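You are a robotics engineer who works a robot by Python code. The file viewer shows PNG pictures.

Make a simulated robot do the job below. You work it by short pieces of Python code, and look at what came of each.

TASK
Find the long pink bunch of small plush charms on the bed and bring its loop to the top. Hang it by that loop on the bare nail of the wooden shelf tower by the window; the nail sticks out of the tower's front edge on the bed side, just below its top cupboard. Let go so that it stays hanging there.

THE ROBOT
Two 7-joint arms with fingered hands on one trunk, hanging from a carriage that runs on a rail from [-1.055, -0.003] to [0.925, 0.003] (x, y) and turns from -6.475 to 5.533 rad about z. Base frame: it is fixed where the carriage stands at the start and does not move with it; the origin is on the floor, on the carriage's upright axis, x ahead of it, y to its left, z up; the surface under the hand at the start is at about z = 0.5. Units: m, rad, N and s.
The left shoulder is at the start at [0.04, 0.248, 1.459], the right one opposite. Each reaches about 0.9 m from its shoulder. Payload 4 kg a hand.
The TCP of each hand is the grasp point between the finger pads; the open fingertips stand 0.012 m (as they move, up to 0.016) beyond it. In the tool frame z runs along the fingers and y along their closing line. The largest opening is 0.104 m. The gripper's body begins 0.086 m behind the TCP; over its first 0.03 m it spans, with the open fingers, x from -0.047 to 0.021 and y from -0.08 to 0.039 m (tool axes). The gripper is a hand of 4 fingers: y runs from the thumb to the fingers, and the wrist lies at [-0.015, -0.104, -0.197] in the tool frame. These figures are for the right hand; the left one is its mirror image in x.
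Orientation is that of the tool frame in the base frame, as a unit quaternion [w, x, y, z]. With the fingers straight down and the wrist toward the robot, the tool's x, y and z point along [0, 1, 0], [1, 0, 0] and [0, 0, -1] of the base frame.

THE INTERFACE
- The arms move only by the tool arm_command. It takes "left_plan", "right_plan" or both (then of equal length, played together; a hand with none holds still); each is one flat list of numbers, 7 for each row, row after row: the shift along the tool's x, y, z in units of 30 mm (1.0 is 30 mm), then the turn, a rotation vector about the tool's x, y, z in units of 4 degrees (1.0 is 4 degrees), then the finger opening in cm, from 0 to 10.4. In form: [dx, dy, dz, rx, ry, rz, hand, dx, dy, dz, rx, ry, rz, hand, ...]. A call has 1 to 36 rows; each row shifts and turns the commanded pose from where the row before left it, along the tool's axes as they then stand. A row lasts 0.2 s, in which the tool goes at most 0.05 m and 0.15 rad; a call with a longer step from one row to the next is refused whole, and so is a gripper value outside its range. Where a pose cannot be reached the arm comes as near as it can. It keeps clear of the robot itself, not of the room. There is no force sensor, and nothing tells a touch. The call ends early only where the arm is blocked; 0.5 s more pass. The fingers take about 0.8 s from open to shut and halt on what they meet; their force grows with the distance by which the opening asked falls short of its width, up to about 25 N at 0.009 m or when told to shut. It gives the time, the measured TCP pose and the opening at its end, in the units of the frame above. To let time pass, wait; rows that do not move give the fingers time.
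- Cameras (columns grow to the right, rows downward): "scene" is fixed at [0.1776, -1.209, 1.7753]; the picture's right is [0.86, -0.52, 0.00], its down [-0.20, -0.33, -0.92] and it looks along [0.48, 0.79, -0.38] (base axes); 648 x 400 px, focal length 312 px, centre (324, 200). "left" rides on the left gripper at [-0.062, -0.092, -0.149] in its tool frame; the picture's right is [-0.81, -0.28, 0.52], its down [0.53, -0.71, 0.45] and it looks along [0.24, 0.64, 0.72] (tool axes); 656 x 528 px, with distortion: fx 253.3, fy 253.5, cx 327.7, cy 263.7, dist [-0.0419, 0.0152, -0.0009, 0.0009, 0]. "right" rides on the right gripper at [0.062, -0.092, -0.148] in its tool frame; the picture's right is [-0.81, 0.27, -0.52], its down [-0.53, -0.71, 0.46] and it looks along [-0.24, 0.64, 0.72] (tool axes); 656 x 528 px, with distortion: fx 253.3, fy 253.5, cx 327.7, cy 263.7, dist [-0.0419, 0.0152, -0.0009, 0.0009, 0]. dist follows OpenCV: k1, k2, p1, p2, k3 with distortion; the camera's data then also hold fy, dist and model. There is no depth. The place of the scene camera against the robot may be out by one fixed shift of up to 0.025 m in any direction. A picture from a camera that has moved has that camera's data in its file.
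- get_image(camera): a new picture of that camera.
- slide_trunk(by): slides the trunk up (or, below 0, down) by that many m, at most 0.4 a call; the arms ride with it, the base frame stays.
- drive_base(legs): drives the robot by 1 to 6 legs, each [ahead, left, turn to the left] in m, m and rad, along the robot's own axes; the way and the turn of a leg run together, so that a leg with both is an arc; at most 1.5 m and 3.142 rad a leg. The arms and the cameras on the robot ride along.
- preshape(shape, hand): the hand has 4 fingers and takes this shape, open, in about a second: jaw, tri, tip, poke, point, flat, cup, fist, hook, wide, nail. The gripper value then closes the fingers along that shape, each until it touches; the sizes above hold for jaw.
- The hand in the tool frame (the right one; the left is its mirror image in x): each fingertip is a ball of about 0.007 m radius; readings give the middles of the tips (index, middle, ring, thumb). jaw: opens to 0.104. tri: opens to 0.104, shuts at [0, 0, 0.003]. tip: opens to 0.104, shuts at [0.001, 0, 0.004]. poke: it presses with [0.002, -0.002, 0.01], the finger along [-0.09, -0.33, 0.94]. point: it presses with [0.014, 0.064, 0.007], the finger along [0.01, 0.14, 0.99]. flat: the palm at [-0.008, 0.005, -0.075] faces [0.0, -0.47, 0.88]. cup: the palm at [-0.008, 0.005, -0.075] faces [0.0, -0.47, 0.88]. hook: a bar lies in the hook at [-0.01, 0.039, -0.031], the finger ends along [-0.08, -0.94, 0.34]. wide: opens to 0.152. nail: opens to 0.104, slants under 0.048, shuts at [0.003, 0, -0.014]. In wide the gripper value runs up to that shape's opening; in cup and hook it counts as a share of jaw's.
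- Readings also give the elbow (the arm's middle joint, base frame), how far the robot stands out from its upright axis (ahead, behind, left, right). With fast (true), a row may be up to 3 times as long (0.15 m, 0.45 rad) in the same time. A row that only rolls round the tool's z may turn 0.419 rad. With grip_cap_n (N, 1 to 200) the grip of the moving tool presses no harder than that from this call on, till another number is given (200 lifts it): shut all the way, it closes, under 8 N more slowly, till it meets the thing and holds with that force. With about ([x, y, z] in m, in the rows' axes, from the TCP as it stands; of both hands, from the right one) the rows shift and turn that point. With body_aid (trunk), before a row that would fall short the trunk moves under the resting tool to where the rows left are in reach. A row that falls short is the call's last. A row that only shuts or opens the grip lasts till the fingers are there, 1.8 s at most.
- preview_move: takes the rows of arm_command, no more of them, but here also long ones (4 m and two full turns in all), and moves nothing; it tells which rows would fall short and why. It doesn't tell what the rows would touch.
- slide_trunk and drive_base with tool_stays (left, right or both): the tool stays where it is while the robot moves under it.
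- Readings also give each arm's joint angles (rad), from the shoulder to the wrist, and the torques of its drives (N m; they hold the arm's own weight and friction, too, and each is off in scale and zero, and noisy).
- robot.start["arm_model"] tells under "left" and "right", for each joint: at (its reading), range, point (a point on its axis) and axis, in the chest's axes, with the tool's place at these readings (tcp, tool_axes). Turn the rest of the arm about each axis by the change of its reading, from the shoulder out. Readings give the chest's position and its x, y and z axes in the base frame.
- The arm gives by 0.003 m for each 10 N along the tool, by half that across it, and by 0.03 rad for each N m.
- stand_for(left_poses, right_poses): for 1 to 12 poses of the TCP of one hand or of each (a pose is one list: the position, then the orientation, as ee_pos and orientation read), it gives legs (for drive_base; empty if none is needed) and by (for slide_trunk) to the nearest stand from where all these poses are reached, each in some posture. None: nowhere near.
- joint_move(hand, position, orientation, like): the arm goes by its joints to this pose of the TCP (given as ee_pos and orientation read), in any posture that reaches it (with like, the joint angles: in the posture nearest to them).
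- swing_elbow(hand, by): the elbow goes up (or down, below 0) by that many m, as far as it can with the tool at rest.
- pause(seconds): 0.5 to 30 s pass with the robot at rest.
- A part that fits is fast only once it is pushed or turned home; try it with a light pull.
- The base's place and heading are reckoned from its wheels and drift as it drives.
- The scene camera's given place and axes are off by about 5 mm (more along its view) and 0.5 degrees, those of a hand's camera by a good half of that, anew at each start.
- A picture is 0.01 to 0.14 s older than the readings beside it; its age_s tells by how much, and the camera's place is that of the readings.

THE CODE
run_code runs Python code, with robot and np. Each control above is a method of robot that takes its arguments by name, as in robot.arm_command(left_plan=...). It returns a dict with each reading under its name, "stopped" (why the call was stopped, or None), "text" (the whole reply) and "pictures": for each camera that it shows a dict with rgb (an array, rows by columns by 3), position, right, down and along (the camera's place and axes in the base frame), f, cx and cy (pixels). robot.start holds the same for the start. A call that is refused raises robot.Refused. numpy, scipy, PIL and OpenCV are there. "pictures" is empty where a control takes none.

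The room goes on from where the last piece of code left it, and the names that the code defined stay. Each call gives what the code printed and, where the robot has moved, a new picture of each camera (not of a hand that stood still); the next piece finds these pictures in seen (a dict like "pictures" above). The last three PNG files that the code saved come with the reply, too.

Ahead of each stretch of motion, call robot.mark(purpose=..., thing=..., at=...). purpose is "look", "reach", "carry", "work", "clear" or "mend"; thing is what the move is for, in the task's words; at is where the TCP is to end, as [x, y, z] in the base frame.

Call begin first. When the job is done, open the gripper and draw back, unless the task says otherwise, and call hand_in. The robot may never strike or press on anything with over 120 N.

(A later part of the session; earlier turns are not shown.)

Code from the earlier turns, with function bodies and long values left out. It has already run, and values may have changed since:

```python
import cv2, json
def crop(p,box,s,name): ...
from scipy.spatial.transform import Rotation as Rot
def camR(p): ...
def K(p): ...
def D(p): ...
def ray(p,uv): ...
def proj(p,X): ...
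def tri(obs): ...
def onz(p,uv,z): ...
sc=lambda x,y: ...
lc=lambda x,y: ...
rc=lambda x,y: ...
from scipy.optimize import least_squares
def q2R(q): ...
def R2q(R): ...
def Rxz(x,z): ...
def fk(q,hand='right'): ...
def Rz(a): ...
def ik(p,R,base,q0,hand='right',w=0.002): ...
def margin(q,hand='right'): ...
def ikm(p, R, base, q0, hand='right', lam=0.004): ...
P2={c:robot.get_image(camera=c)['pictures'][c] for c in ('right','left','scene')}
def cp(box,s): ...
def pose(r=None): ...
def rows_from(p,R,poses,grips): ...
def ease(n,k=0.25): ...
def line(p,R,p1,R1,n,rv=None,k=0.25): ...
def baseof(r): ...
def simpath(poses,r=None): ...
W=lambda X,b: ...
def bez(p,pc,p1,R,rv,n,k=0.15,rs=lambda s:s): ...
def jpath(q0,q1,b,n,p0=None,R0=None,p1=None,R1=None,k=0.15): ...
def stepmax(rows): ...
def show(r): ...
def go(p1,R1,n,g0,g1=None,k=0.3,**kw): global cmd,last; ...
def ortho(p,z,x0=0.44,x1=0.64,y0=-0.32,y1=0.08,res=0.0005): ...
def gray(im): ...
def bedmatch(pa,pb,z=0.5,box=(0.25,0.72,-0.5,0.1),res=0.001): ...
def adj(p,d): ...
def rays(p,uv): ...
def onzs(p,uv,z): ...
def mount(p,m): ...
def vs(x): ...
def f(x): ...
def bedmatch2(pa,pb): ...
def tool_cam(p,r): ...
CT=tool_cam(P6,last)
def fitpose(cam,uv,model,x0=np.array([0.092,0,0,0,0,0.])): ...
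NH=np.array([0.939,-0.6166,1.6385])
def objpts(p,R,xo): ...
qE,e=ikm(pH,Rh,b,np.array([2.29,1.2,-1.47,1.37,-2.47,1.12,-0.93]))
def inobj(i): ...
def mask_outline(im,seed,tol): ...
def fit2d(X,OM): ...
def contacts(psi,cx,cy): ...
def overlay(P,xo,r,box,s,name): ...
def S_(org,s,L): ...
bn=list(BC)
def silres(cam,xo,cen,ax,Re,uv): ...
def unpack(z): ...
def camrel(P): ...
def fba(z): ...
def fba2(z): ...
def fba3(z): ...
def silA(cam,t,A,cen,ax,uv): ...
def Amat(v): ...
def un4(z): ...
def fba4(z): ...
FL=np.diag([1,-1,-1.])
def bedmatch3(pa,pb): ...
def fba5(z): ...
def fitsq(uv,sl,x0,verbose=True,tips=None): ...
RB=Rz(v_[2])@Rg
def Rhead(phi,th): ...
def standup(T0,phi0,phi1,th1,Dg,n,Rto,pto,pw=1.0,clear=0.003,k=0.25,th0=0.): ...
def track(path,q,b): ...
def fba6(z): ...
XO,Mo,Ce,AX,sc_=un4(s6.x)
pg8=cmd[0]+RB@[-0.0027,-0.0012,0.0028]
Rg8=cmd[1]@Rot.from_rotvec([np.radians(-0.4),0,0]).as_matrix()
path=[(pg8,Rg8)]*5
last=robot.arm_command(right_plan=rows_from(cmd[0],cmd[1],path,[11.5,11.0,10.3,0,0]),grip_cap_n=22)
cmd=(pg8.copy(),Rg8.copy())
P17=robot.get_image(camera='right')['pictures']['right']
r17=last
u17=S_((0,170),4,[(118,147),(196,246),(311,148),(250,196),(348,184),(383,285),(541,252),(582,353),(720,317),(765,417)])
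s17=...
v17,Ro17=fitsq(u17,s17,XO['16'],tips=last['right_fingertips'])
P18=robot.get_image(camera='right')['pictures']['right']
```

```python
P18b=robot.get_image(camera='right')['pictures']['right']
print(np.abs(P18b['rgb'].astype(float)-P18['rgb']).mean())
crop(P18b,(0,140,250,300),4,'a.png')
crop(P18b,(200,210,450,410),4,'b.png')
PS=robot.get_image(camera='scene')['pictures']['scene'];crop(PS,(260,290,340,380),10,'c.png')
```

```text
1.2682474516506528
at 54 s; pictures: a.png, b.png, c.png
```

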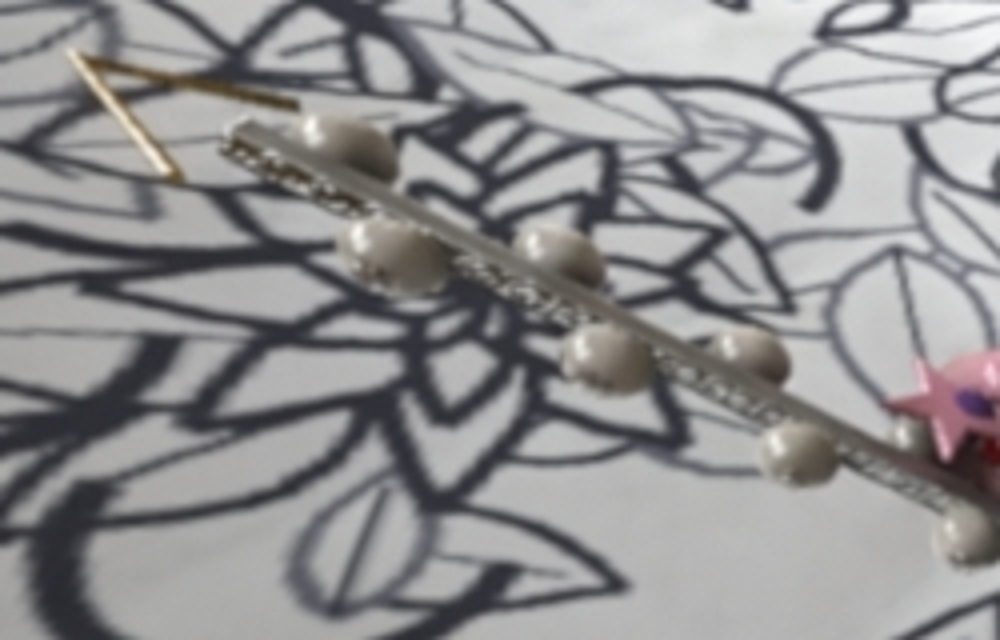

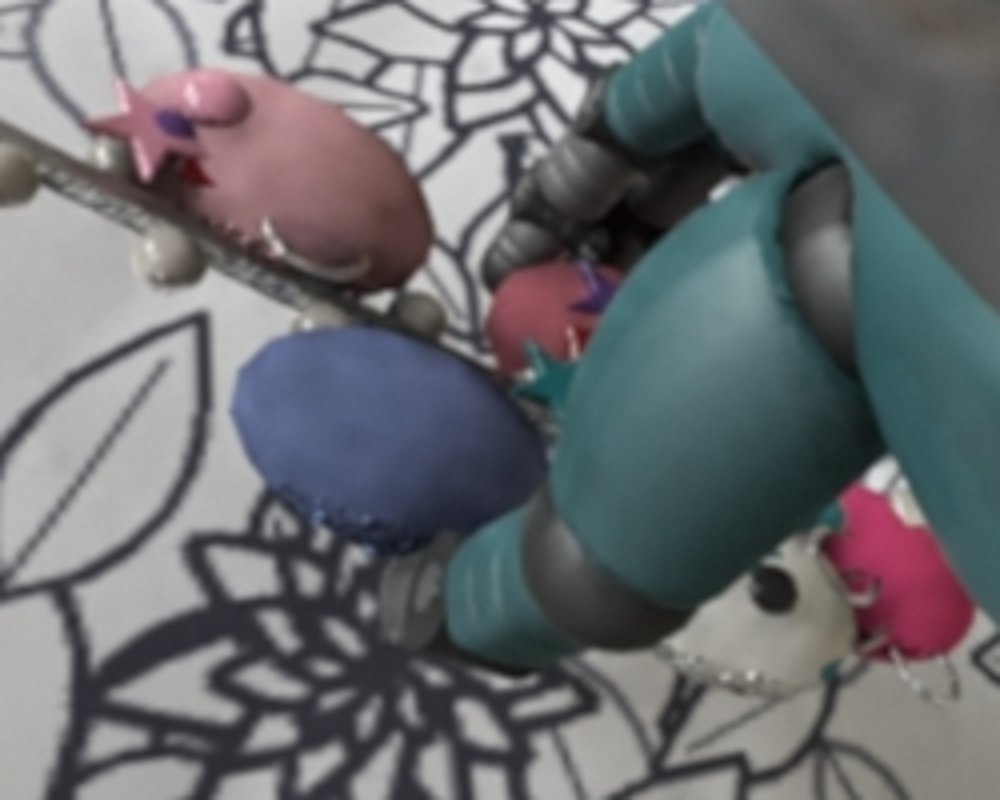

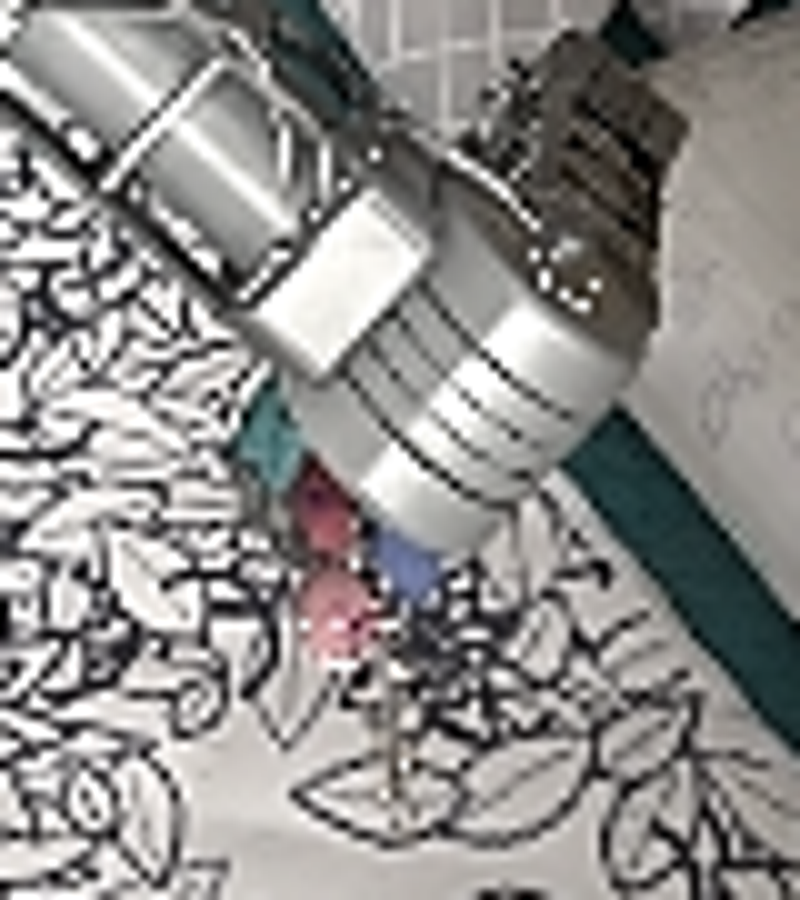

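```python
u18=S_((0,140),4,[(72,53),(179,180),(299,107),(236,137),(345,150),(394,256),(560,262),(607,359),(750,358),(798,453)])
s18={'pink':S_((200,210),4,[(150,82),(260,78),(330,102),(390,155),(425,215),(430,255),(400,285)]),
'blue':S_((200,210),4,[(232,405),(245,362),(290,330),(360,327),(430,340),(248,460),(285,505),(340,538),(400,552)]),
'red':S_((200,210),4,[(487,325),(497,288),(525,266),(565,260),(500,365)]),
'white':S_((200,210),4,[(662,650),(710,685),(775,698),(825,682),(855,640)]),
'mag':S_((200,210),4,[(935,545),(973,600),(965,640),(930,660),(880,660)])}
v18,Ro18=fitsq(u18,s18,v17,tips=last['right_fingertips'])
def fitsq2(uv,sl,x0,tips=None):
    # the loop is not squashed; the body is, about its own middle plane
    def ff(v):
        Ro=Rot.from_rotvec(v[3:6]).as_matrix();A=Ro@np.diag([1+v[8],v[6],v[7]]);n=len(uv);w=np.ones((n,1));w[3]=0.2
        t2=v[:3]+Ro@[v[11],v[9],v[10]]
        X=np.vstack([v[:3]+Mo[:3]@Ro.T,t2+Mo[3:n]@A.T])
        res=[((proj(CT,X)-uv)*w/0.4).ravel()]
        for b_,u_ in sl.items(): j=bn.index(b_);res.append(silA(CT,t2,A,Ce[j],AX[j],u_)/0.7)
        res.append([(v[6]-1)/0.2,(v[7]-1)/0.2,v[8]/0.02,v[9]/0.002,v[10]/0.002,v[11]/0.003]);return np.concatenate(res)
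    s=least_squares(ff,np.r_[x0[:6],0.9,1,0,0,0,0],loss='soft_l1',x_scale='jac');v=s.x
    Ro=Rot.from_rotvec(v[3:6]).as_matrix()@FL
    print('rms',round(np.sqrt(np.mean(s.fun**2)),2),'apex',v[:3],'rot',np.degrees(Rot.from_matrix(Ro).as_rotvec()),'scale',v[6:],'sd',np.sqrt(np.diag(np.linalg.inv(s.jac.T@s.jac)))[:3]);print(np.round(s.fun[:2*len(uv)]*0.4,1))
    if tips is not None: print('tips',((np.array(tips)-v[:3])@Ro*1000).round(0).tolist())
    return v,Ro
fitsq2(u17,s17,v17,r17['right_fingertips']);w18,Rw18=fitsq2(u18,s18,v18,last['right_fingertips'])
```

```text
rms 1.87 apex [ 0.185  -0.0181 -0.0065] rot [ 1.8782  1.4112 -6.1885] scale [0.7926 1.3932 0.    ]
[ 0.4  0.5  0.5 -0.9 -1.  -1.4  0.2 -0.1 -0.6 -0.1  0.1  0.7 -0.6 -0.6  0.7  0.6 -0.4 -0.3  0.7  1. ]
tips [[-184.0, 28.0, 4.0], [-202.0, 36.0, 4.0], [-217.0, 38.0, 1.0], [-182.0, -38.0, 6.0]]
rms 0.6 apex [ 0.1841 -0.0257  0.0278] rot [ 1.8375 -8.2116 -7.9793] scale [ 0.9994  1.147   0.0082 -0.      0.0005  0.0002] sd [0.0012 0.0007 0.0019]
[ 0.2 -0.  -0.6  0.   0.2 -0.   0.1 -0.2  0.1 -0.2 -0.   0.   0.1  0.1 -0.6 -0.   0.   0.2 -0.1  0.2]
tips [[-187.0, 40.0, 1.0], [-206.0, 46.0, 3.0], [-222.0, 47.0, 1.0], [-180.0, -46.0, 3.0]]
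rms 2.63 apex [ 0.1902 -0.0149 -0.0005] rot [ 1.5495  1.4086 -5.9663] scale [ 0.8065  1.5632  0.0368 -0.0002  0.0002 -0.0004] sd [0.0013 0.0009 0.0016]
[ 0.3  0.3 -4.9  0.1  0.2 -3.7  0.3 -0.2 -0.2 -0.2  0.6  0.4 -0.6 -0.6  0.8  0.2 -0.6 -0.3  0.5  0.7]
tips [[-189.0, 25.0, -2.0], [-206.0, 33.0, -1.0], [-221.0, 35.0, -5.0], [-187.0, -41.0, 0.0]]
at 54 s; pictures: none, as the robot has not moved
```

```python
tl=np.radians(3)
Rbh=Rot.from_rotvec([0,tl,0]).as_matrix()@Rxz([0,0,1],[1,0,0])
Rh=Rbh@Ro18.T;hole=v18[:3]+Ro18@[-0.012,0,0]
pH=NH+[-0.10,0,-0.005]-Rh@hole;print(pH,Rh)
b=baseof(last);q0=np.array(last['right_joint angles'])
for dx in (0,0.11): print(ikm(pH+[dx,0,0],Rh,b,qE))
rv=Rot.from_matrix(cmd[1].T@Rh).as_rotvec();print(np.degrees(np.linalg.norm(rv)))
def bez3(p0,c1,c2,p1,R,rv,n,k=0.2,rs=lambda s:s):
    return [((1-s)**3*p0+3*s*(1-s)**2*np.array(c1)+3*s*s*(1-s)*np.array(c2)+s**3*np.array(p1),R@Rot.from_rotvec(np.array(rv)*rs(s)).as_matrix()) for s in ease(n,k)]
path=bez3(cmd[0],[0.70,-0.30,0.80],[0.80,-0.50,1.15],pH,cmd[1],rv,36,k=0.22)
rows=rows_from(cmd[0],cmd[1],path,[0]*36);print(stepmax(rows))
print(robot.preview_move(right_plan=rows)['text'])
simpath(path[::4]+[path[-1]])
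for pp,RR in path[::4]: print('apex',(pp+RR@v18[:3]).round(2),'tail',(pp+RR@(v18[:3]+Ro18@[-0.315,0,0])).round(2))
```

```text
[ 0.8315 -0.6147  1.4597] [[ 0.0748 -0.0396  0.9964]
 [-0.1082 -0.9936 -0.0314]
 [ 0.9913 -0.1054 -0.0786]]
(array([ 2.1918,  1.5011, -1.2814,  1.7791, -2.3873,  1.3841, -0.9016]), np.float64(4.174498377841932e-05))
(array([ 2.2611,  1.2699, -1.5394,  1.4844, -2.4505,  1.2133, -0.8001]), np.float64(3.9562765039301805e-05))
127.51265459373286
(np.float64(0.03524687316345677), np.float64(0.07348120677737235))
right hand would fall short: row 23 (row 23: joint 3, 6 at its end (1 is at the shoulder); short by 0.024 m and 0.052 rad; another posture of the arm reaches the last pose; with body_aid the robot looks for a place from which the rows are in reach)
right fingertips at the last pose, as now bent (base frame): [[0.833, -0.646, 1.463], [0.833, -0.653, 1.445], [0.828, -0.655, 1.429], [0.835, -0.58, 1.464]]
[ 0.617 -0.21   0.605] 0.0 [ 0.84  0.82 -1.68  1.68 -1.54  1.27  1.31] el [ 0.57 -0.46  0.99] wr [ 0.73 -0.22  0.8 ]
[ 0.635 -0.231  0.649] 0.0 [ 1.04  0.85 -1.81  1.81 -1.57  1.33  1.37] el [ 0.59 -0.47  1.03] wr [ 0.73 -0.21  0.85]
[ 0.668 -0.276  0.739] 0.0 [ 1.31  0.93 -1.92  2.01 -1.64  1.53  1.41] el [ 0.6  -0.49  1.09] wr [ 0.74 -0.21  0.94]
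[ 0.702 -0.33   0.844] 0.0 [ 1.63  1.03 -2.02  2.19 -1.69  1.76  1.31] el [ 0.58 -0.51  1.16] wr [ 0.73 -0.22  1.04]
[ 0.735 -0.388  0.959] 0.0 [ 1.91  1.19 -2.04  2.32 -1.81  1.99  1.05] el [ 0.53 -0.54  1.2 ] wr [ 0.71 -0.24  1.13]
[ 0.766 -0.448  1.08 ] 0.0 [ 2.63  1.28 -2.49  2.37 -1.97  2.01  0.62] el [ 0.46 -0.55  1.24] wr [ 0.69 -0.29  1.22]
[ 0.793 -0.507  1.205] 0.0 [ 2.89  1.5  -2.44  2.3  -2.31  2.01 -0.  ] el [ 0.42 -0.57  1.19] wr [ 0.67 -0.35  1.3 ]
[ 0.815 -0.563  1.331] 0.0 [ 2.26  1.57 -1.55  2.11 -2.44  1.74 -0.49] el [ 0.41 -0.57  1.18] wr [ 0.65 -0.42  1.39]
[ 0.828 -0.603  1.428] 0.0 [ 2.2   1.53 -1.34  1.87 -2.41  1.47 -0.8 ] el [ 0.42 -0.57  1.19] wr [ 0.64 -0.48  1.45]
[ 0.832 -0.615  1.46 ] 0.0 [ 2.2   1.5  -1.29  1.78 -2.39  1.38 -0.9 ] el [ 0.43 -0.57  1.2 ] wr [ 0.64 -0.5   1.47]
apex [ 0.55 -0.38  0.64] tail [ 0.66 -0.09  0.58]
apex [ 0.59 -0.4   0.69] tail [ 0.67 -0.11  0.62]
apex [ 0.65 -0.45  0.81] tail [ 0.68 -0.16  0.69]
apex [ 0.71 -0.49  0.94] tail [ 0.7  -0.22  0.78]
apex [ 0.76 -0.53  1.08] tail [ 0.72 -0.29  0.87]
apex [ 0.8  -0.56  1.23] tail [ 0.74 -0.37  0.98]
apex [ 0.83 -0.58  1.37] tail [ 0.77 -0.46  1.09]
apex [ 0.84 -0.6   1.51] tail [ 0.79 -0.54  1.21]
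apex [ 0.84 -0.61  1.61] tail [ 0.82 -0.6   1.3 ]
at 54 s; pictures: scene
```

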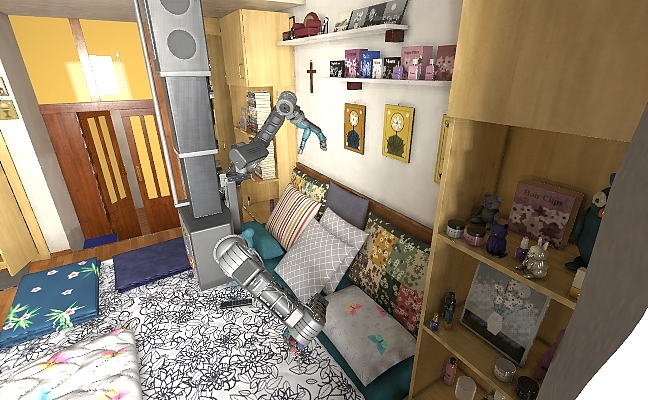

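```python
qE2,_=ikm(pH,Rh,b,qE)
def cand(c1,c2,bump,n=36,k=0.22):
    P_=bez3(cmd[0],c1,c2,pH,cmd[1],rv,n,k=k);ss=ease(n,k)
    return [(pp,Rz(np.radians(bump)*np.sin(np.pi*s)**1.5)@RR) for (pp,RR),s in zip(P_,ss)]
best=None
for c1,c2,bump in [([0.78,-0.32,0.75],[0.84,-0.52,1.12],15),([0.78,-0.32,0.75],[0.84,-0.52,1.12],28),([0.82,-0.30,0.75],[0.86,-0.48,1.12],25)]:
    path=cand(c1,c2,bump);rows=rows_from(cmd[0],cmd[1],path,[0]*36)
    Q,E=track(path[::3],q0,b)
    ap_=np.array([pp+RR@v18[:3] for pp,RR in path]);dist=np.hypot(np.maximum(0,0.945-ap_[:,0]),np.maximum(0,ap_[:,1]+0.6))
    print(c1,c2,bump,stepmax(rows),'j6',Q[:,5].max().round(2),'j3',Q[:,2].min().round(2),'tower dist',dist.min().round(3),'apex xmax',ap_[:,0].max().round(2))
    print(robot.preview_move(right_plan=rows)['text'].split('\n')[0])
```

```text
[0.78, -0.32, 0.75] [0.84, -0.52, 1.12] 15 (np.float64(0.03627270176527055), np.float64(0.09319365462984376)) j6 1.9 j3 -2.0 tower dist 0.077 apex xmax 0.87
every row is in reach
[0.78, -0.32, 0.75] [0.84, -0.52, 1.12] 28 (np.float64(0.036272701765270546), np.float64(0.11207073540603457)) j6 1.8 j3 -1.98 tower dist 0.07 apex xmax 0.88
every row is in reach
[0.82, -0.3, 0.75] [0.86, -0.48, 1.12] 25 (np.float64(0.03691596314794669), np.float64(0.10761505177978933)) j6 1.81 j3 -2.01 tower dist 0.066 apex xmax 0.9
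every row is in reach
at 54 s; pictures: scene
```

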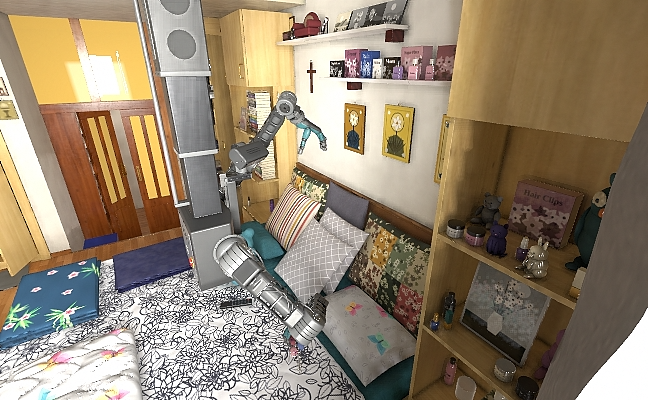

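```python
path=cand([0.78,-0.32,0.75],[0.83,-0.51,1.12],21,k=0.25);rows=rows_from(cmd[0],cmd[1],path,[0]*36)
pv=robot.preview_move(right_plan=rows)['text'];print(pv,stepmax(rows))
assert pv.startswith('every row')
robot.mark(purpose="carry",thing="pink bunch of plush charms",at=[float(v) for v in pH])
last=robot.arm_command(right_plan=rows);cmd=(pH.copy(),Rh.copy());show(last)
print(np.degrees(Rot.from_matrix(Rh.T@pose()[1]).as_rotvec()))
P19=robot.get_image(camera='right')['pictures']['right'];r19=last
crop(P19,(0,110,250,300),4,'a.png')
```

```text
every row is in reach
right fingertips at the last pose, as now bent (base frame): [[0.833, -0.645, 1.463], [0.832, -0.653, 1.445], [0.828, -0.655, 1.429], [0.835, -0.579, 1.464]] (np.float64(0.03733963259389605), np.float64(0.10435869654884243))
stopped None p [0.8306, -0.6159, 1.4613] q [-0.025, 0.731, -0.051, 0.68] w 0.0313
j [1.798, 1.484, -0.86, 1.775, -2.412, 1.401, -0.929] el [0.4331, -0.5674, 1.1904] chest [0.3471, 0.0003, 1.1599] [0.3452, 0.002, 0.003]
tips [[0.0053, 0.0128, 0.0022], [-0.011, 0.0227, 0.002], [-0.0276, 0.0295, -0.0006], [-0.0011, -0.0148, 0.0004]]
[-0.0526  0.275   0.0314]
at 62 s; pictures: scene, right, a.png
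```

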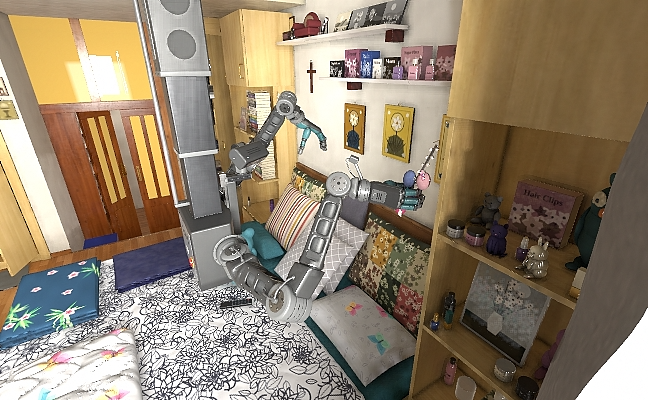

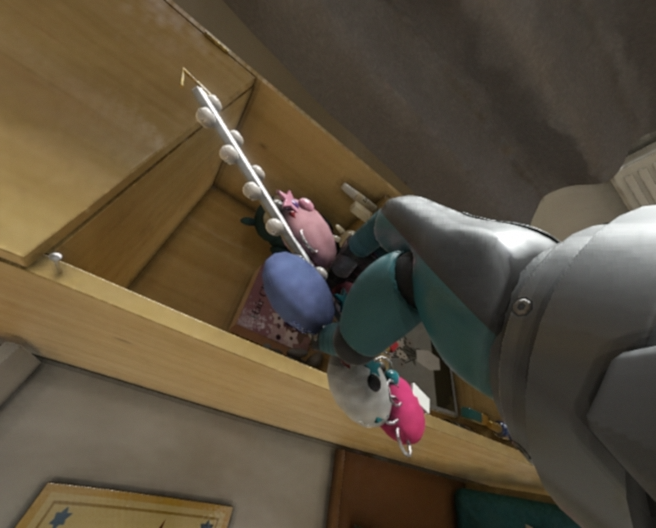

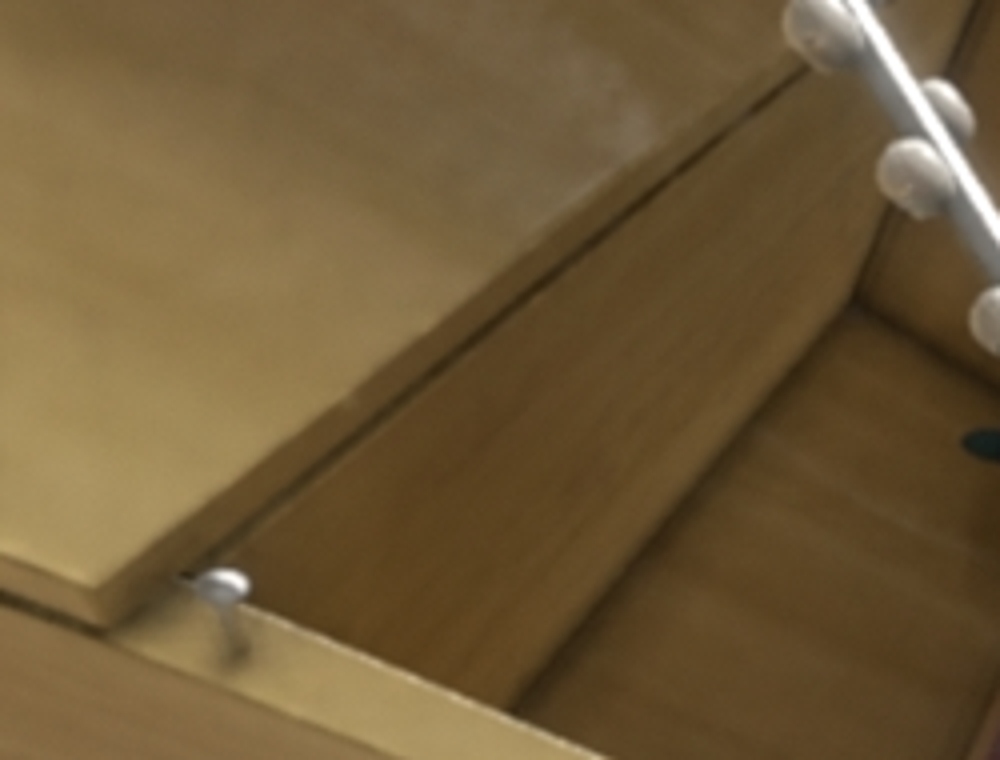

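```python
P19b=robot.get_image(camera='right')['pictures']['right'];print(np.abs(P19b['rgb'].astype(float)-P19['rgb']).mean())
crop(P19b,(165,55,305,245),5.5,'a.png')
crop(P19b,(245,180,445,465),3.8,'b.png')
PS19=robot.get_image(camera='scene')['pictures']['scene'];crop(PS19,(380,110,470,230),8.5,'c.png')
```

```text
3.6530424288617884
at 62 s; pictures: a.png, b.png, c.png
```

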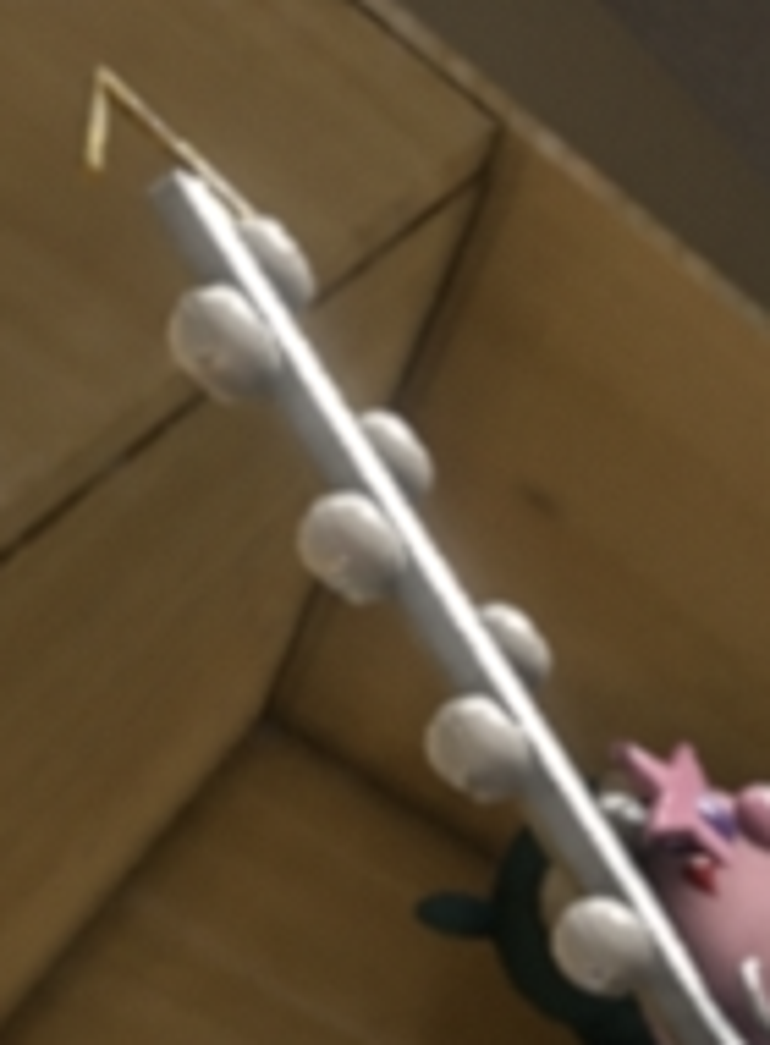

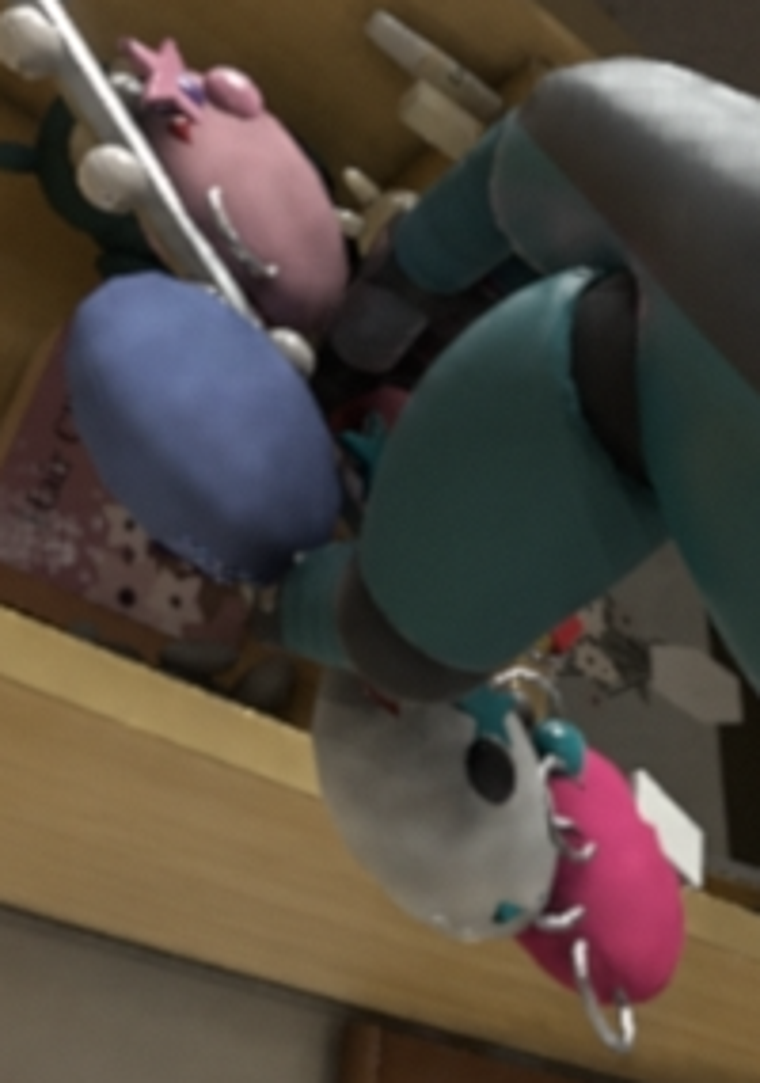

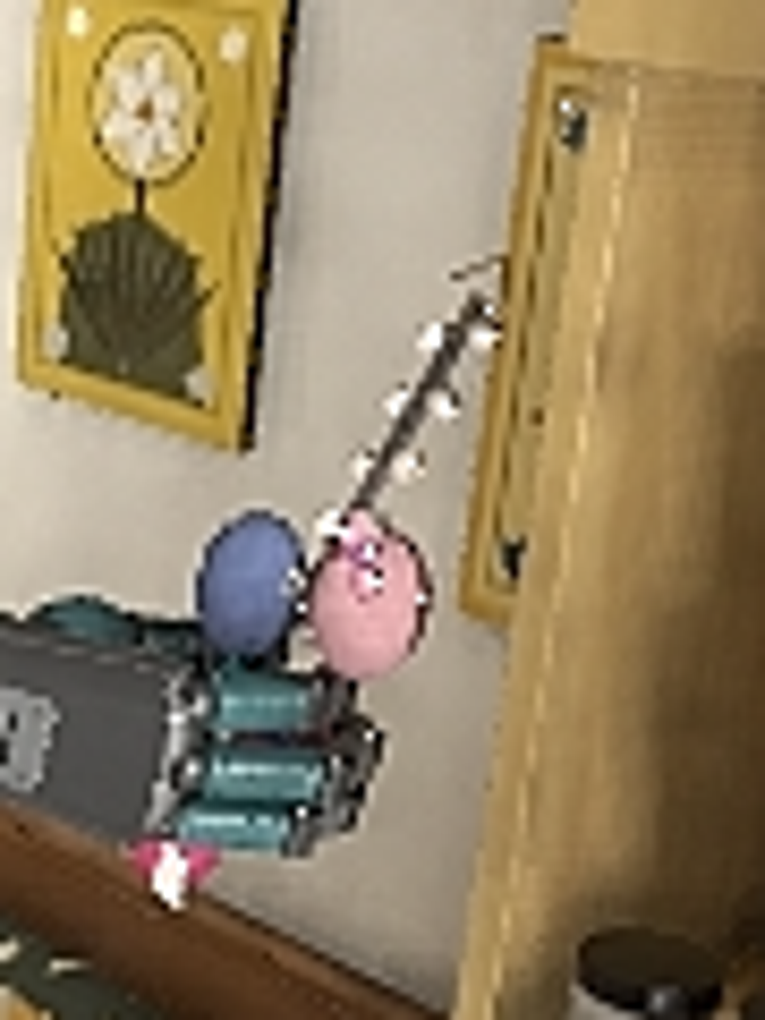

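```python
sh=cv2.phaseCorrelate(gray(P19['rgb'])[60:200,170:280].astype(np.float32),gray(P19b['rgb'])[60:200,170:280].astype(np.float32));print(sh)
u19=S_((165,55),5.5,[(102,68),(94,172),(250,220),(175,190),(268,265),(225,342),(388,457),(352,547),(507,648),(478,748)])
s19={'pink':S_((245,180),3.8,[(275,120),(315,170),(340,230),(347,290),(325,330),(150,255)]),
'blue':S_((245,180),3.8,[(68,360),(80,305),(115,275),(170,275),(240,310),(300,380),(335,460),(335,530),(290,570),(220,580),(150,535),(92,455)]),
'white':S_((245,180),3.8,[(313,730),(335,815),(385,890),(450,935),(505,935)]),
'mag':S_((245,180),3.8,[(600,755),(680,890),(678,965),(640,1000),(575,992),(530,950)])}
x0=np.r_[0.17,0.08,-0.02,(Rot.from_rotvec([0,0,0.45])*Rot.from_rotvec([0.3,0,0])*Rot.from_rotvec([np.pi-0.01,0,0])).as_rotvec()]
v19,Ro19=fitsq(u19,s19,x0,tips=last['right_fingertips'])
w19,Rw19=fitsq2(u19,s19,v19,tips=last['right_fingertips'])
p,R=pose();print('apex',p+R@v19[:3],'axes',R@Ro19)
n19=S_((0,110),4,[(222,585),(238,655),(93,590),(105,628)])
c=cp((514,149),10)
print('head',tri([(P19b,n19[0]),(P2['right'],c(570,445))]))
print('base',tri([(P19b,n19[1]),(P2['right'],c(488,328))]))
print('door front corner',tri([(P19b,n19[2]),(P2['right'],c(683,285))]))
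cs=cp((380,110),8.5)
for n,j,us in [('apex',0,(503,257)),('p1+',4,(483,333)),('p1-',5,(432,338)),('p2+',6,(443,404)),('p2-',7,(398,404)),('p3+',8,(407,467)),('p3-',9,(362,466))]:
    print(n,tri([(P19b,u19[j]),(PS19,cs(*us))]),p+R@(v19[:3]+Rot.from_rotvec(v19[3:6]).as_matrix()@(np.array([1,v19[6],v19[7]])*Mo[j])))
crop(P19b,(20,235,90,285),14,'a.png')
```

```text
((0.009214572236345475, -0.01982295012761881), 1.0014796005354987)
rms 3.43 apex [ 0.1708  0.0825 -0.0367] rot [ 9.4696 10.8924 23.7346] scale [0.9505 1.3244 0.0001]
[-0.1  2.5  1.1  2.6  0.  -0.9  0.2  0.2 -1.9  0.   0.1  1.6 -2.1 -1.   0.6 -1.  -2.1 -2.4  0.1 -1.4]
tips [[-183.0, 8.0, 10.0], [-194.0, 23.0, 5.0], [-205.0, 35.0, -2.0], [-200.0, -15.0, 10.0]]
rms 3.13 apex [ 0.1735  0.0866 -0.0353] rot [ 7.725  10.2066 24.2953] scale [ 0.9285  1.3876  0.0145 -0.0004 -0.0012 -0.0017] sd [0.0018 0.003  0.002 ]
[-0.1  0.5 -0.1  0.1  0.2 -3.3  0.4  0.5 -1.3  0.9  1.   2.8 -1.8 -0.4  1.1 -0.3 -2.  -2.1  0.4 -1. ]
tips [[-187.0, 6.0, 10.0], [-198.0, 22.0, 6.0], [-209.0, 34.0, -1.0], [-204.0, -16.0, 9.0]]
apex [ 0.8026 -0.7152  1.6246] axes [[-0.1026  0.1334  0.9857]
 [-0.5036 -0.8616  0.0642]
 [ 0.8578 -0.4898  0.1556]]
head (array([ 0.9317, -0.6117,  1.6407]), [array([0.3, 1.4]), array([1.1, 0.2])])
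base (array([ 0.9585, -0.6097,  1.6404]), [array([0.2, 1. ]), array([0.7, 0.1])])
door front corner (array([ 0.9401, -0.6051,  1.657 ]), [array([0.2, 1. ]), array([0.8, 0.1])])
apex (array([ 0.7987, -0.7117,  1.6221]), [array([2. , 1.2]), array([-0.1, -0.5])]) [ 0.8026 -0.7152  1.6246]
p1+ (array([ 0.8031, -0.7054,  1.5976]), [array([0.4, 0.2]), array([-0. , -0.1])]) [ 0.8061 -0.7085  1.5999]
p1- (array([ 0.8032, -0.6871,  1.5931]), [array([1.7, 0.8]), array([-0. , -0.4])]) [ 0.8065 -0.6897  1.5946]
p2+ (array([ 0.8065, -0.6919,  1.5734]), [array([0.8, 0.3]), array([-0. , -0.2])]) [ 0.8092 -0.6947  1.5758]
p2- (array([ 0.8076, -0.6743,  1.5696]), [array([1.3, 0.5]), array([-0. , -0.3])]) [ 0.8078 -0.6751  1.5703]
p3+ (array([ 0.8105, -0.6785,  1.5497]), [array([0.2, 0.1]), array([ 0. , -0.1])]) [ 0.8115 -0.6804  1.5517]
p3- (array([ 0.8112, -0.6605,  1.5458]), [array([0.8, 0.2]), array([ 0. , -0.2])]) [ 0.8114 -0.6614  1.5465]
at 62 s; pictures: a.png
```

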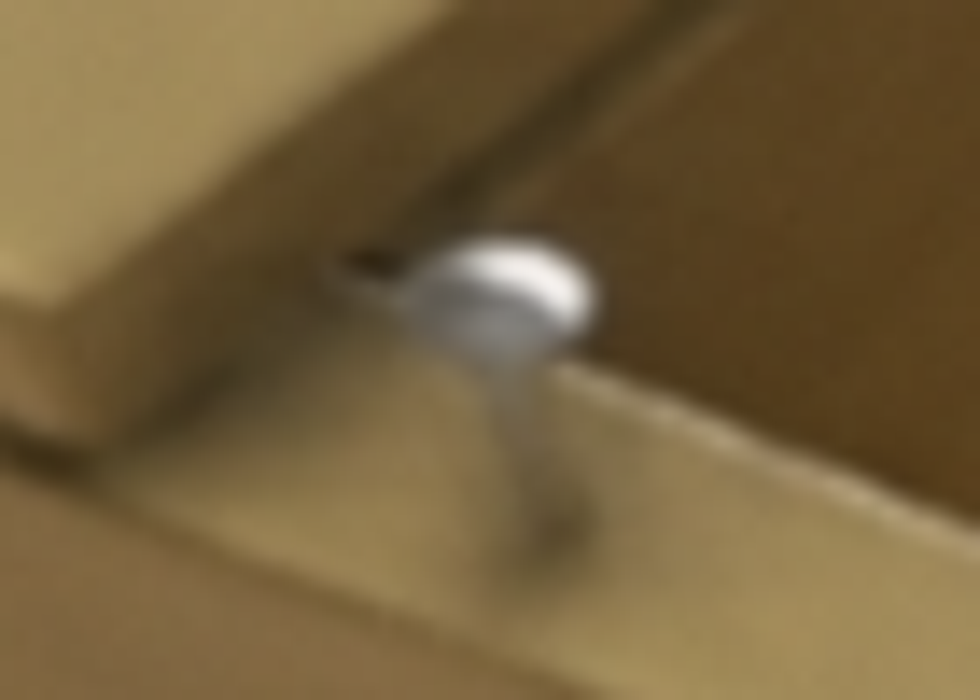

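```python
NH=np.array([0.9317,-0.6117,1.6407])
p,R=pose()
xb_=np.array([-0.125,-0.495,0.86]);xb_/=np.linalg.norm(xb_);yb_=np.array([0.10,-0.84,-0.53]);yb_-=xb_*(xb_@yb_);yb_/=np.linalg.norm(yb_)
Rin=R.T@np.array([xb_,yb_,np.cross(xb_,yb_)]).T;apin=R.T@(np.array([0.8005,-0.7135,1.623])-p)
tl=np.radians(4);Rbh=Rot.from_rotvec([0,tl,0]).as_matrix()@Rxz([0,0,1],[1,0,0])
Rh=Rbh@Rin.T;hole=apin+Rin@[-0.012,0,0]
pH2=NH+[-0.065,0,0]-Rh@hole;print(pH2,Rh)
path=line(cmd[0],cmd[1],pH2,Rh,12,k=0.4)
ext=line(pH2,Rh,pH2+[0.08,0,-0.008],Rh,4)
rows=rows_from(cmd[0],cmd[1],path+ext,[0]*16);pv=robot.preview_move(right_plan=rows)['text'];print(pv,stepmax(rows))
assert pv.startswith('every row')
robot.mark(purpose="carry",thing="pink bunch of plush charms",at=[float(v) for v in pH2])
last=robot.arm_command(right_plan=rows[:12*7]);cmd=(pH2.copy(),Rh.copy());show(last)
P20=robot.get_image(camera='right')['pictures']['right'];r20=last;PS20=robot.get_image(camera='scene')['pictures']['scene']
crop(P20,(110,45,310,245),5,'a.png');crop(PS20,(395,100,475,220),8.5,'b.png')
```

```text
[ 0.8608 -0.6084  1.4616] [[ 0.2827 -0.0477  0.958 ]
 [ 0.3814 -0.9108 -0.1579]
 [ 0.8801  0.4101 -0.2393]]
every row is in reach
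right fingertips at the last pose, as now bent (base frame): [[0.943, -0.619, 1.464], [0.938, -0.634, 1.454], [0.931, -0.646, 1.443], [0.941, -0.596, 1.448]] (np.float64(0.024363334839080993), np.float64(0.06564330598739877))
stopped None p [0.8597, -0.6097, 1.4637] q [0.181, 0.78, 0.107, 0.59] w 0.0161
j [1.784, 1.438, -0.929, 1.77, -2.635, 1.281, -1.34] el [0.4472, -0.5645, 1.1919] chest [0.347, 0.0002, 1.1599] [0.3452, 0.002, 0.003]
tips [[0.0056, 0.0027, 0.0008], [-0.0113, 0.0164, 0.0039], [-0.0286, 0.0269, 0.0008], [-0.0003, -0.0059, -0.0007]]
at 65 s; pictures: scene, right, a.png, b.png
```

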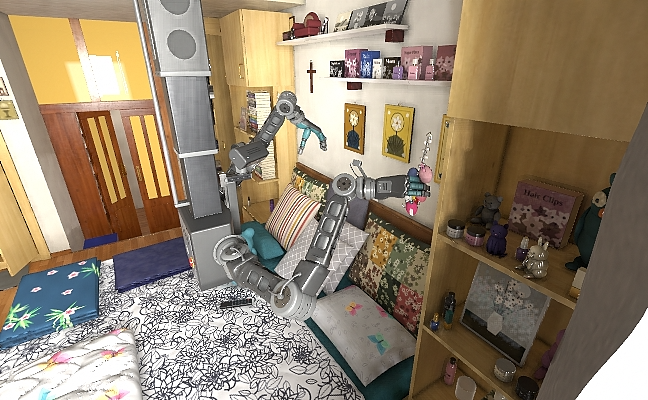

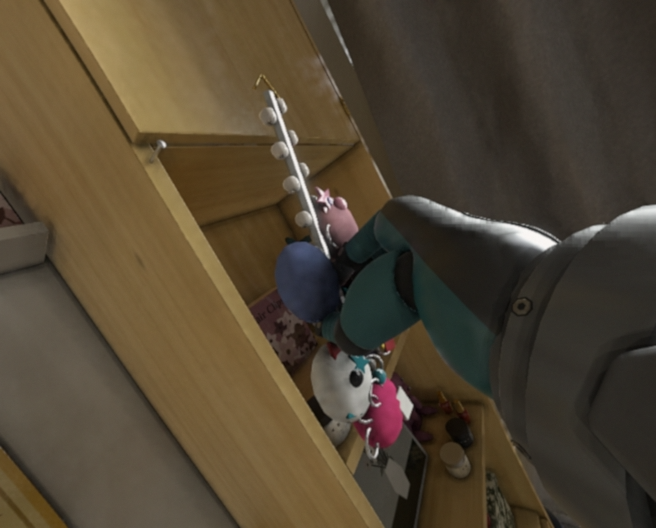

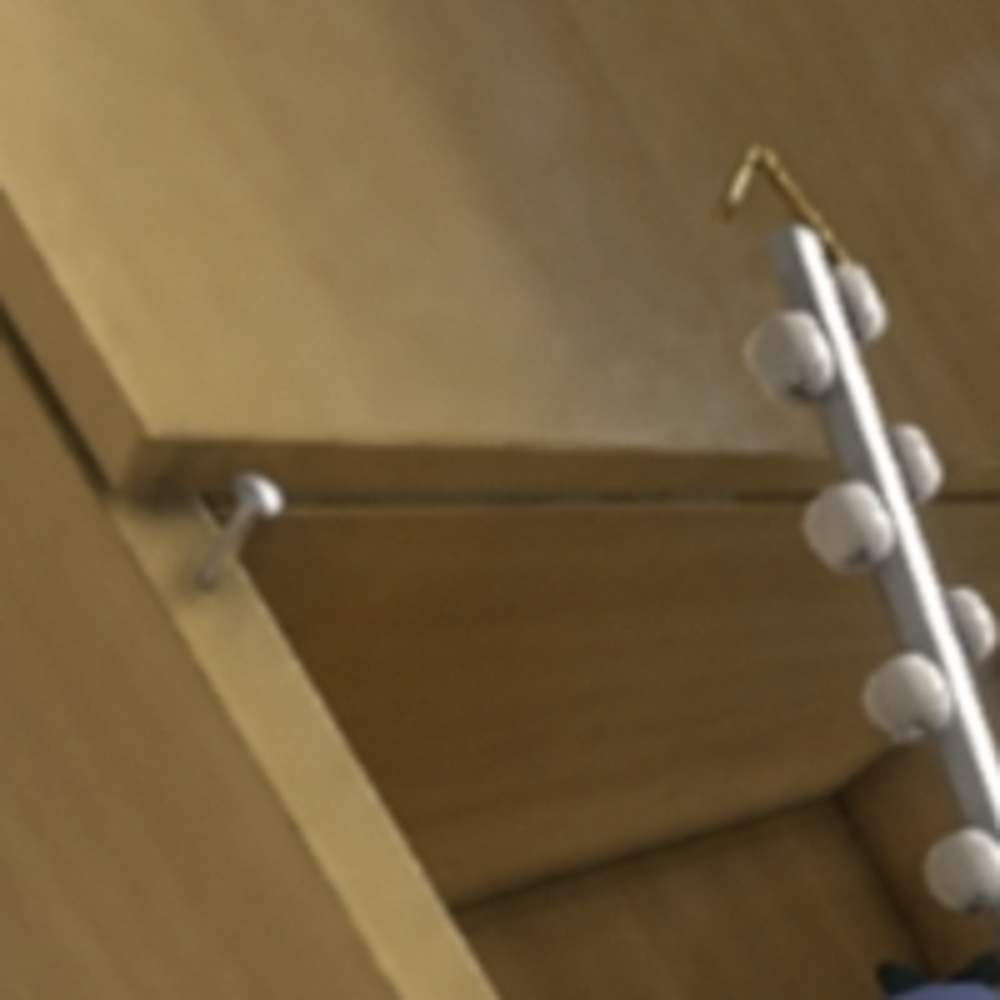

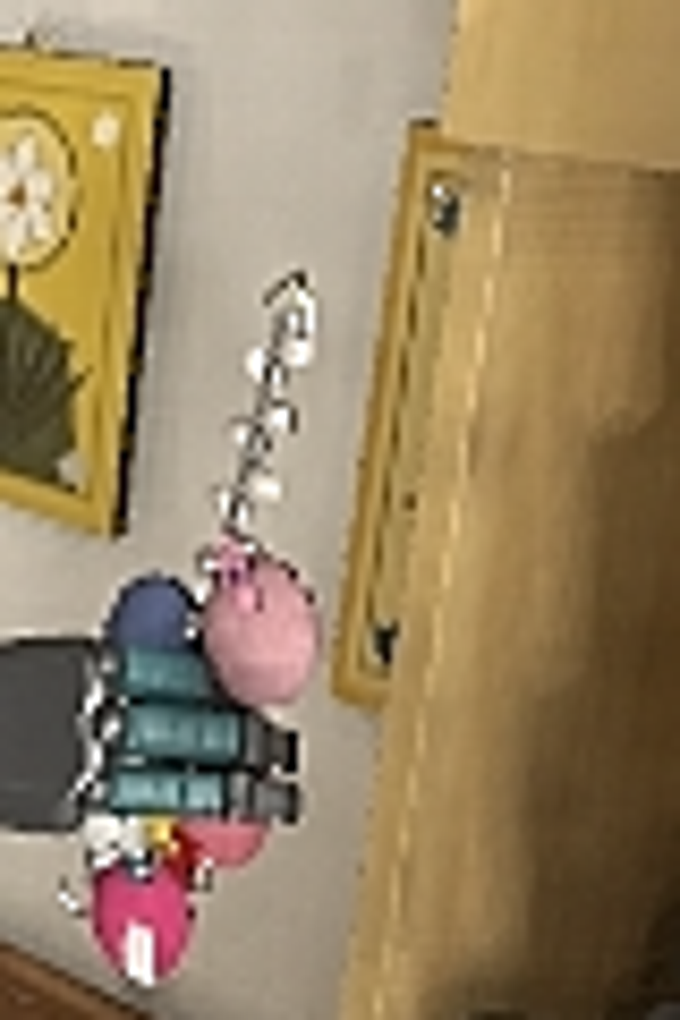

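```python
crop(P20,(240,65,320,165),10,'a.png');crop(P20,(260,175,420,465),3.6,'b.png');crop(PS20,(412,125,442,170),22,'c.png')
```

```text
at 65 s; pictures: a.png, b.png, c.png
```

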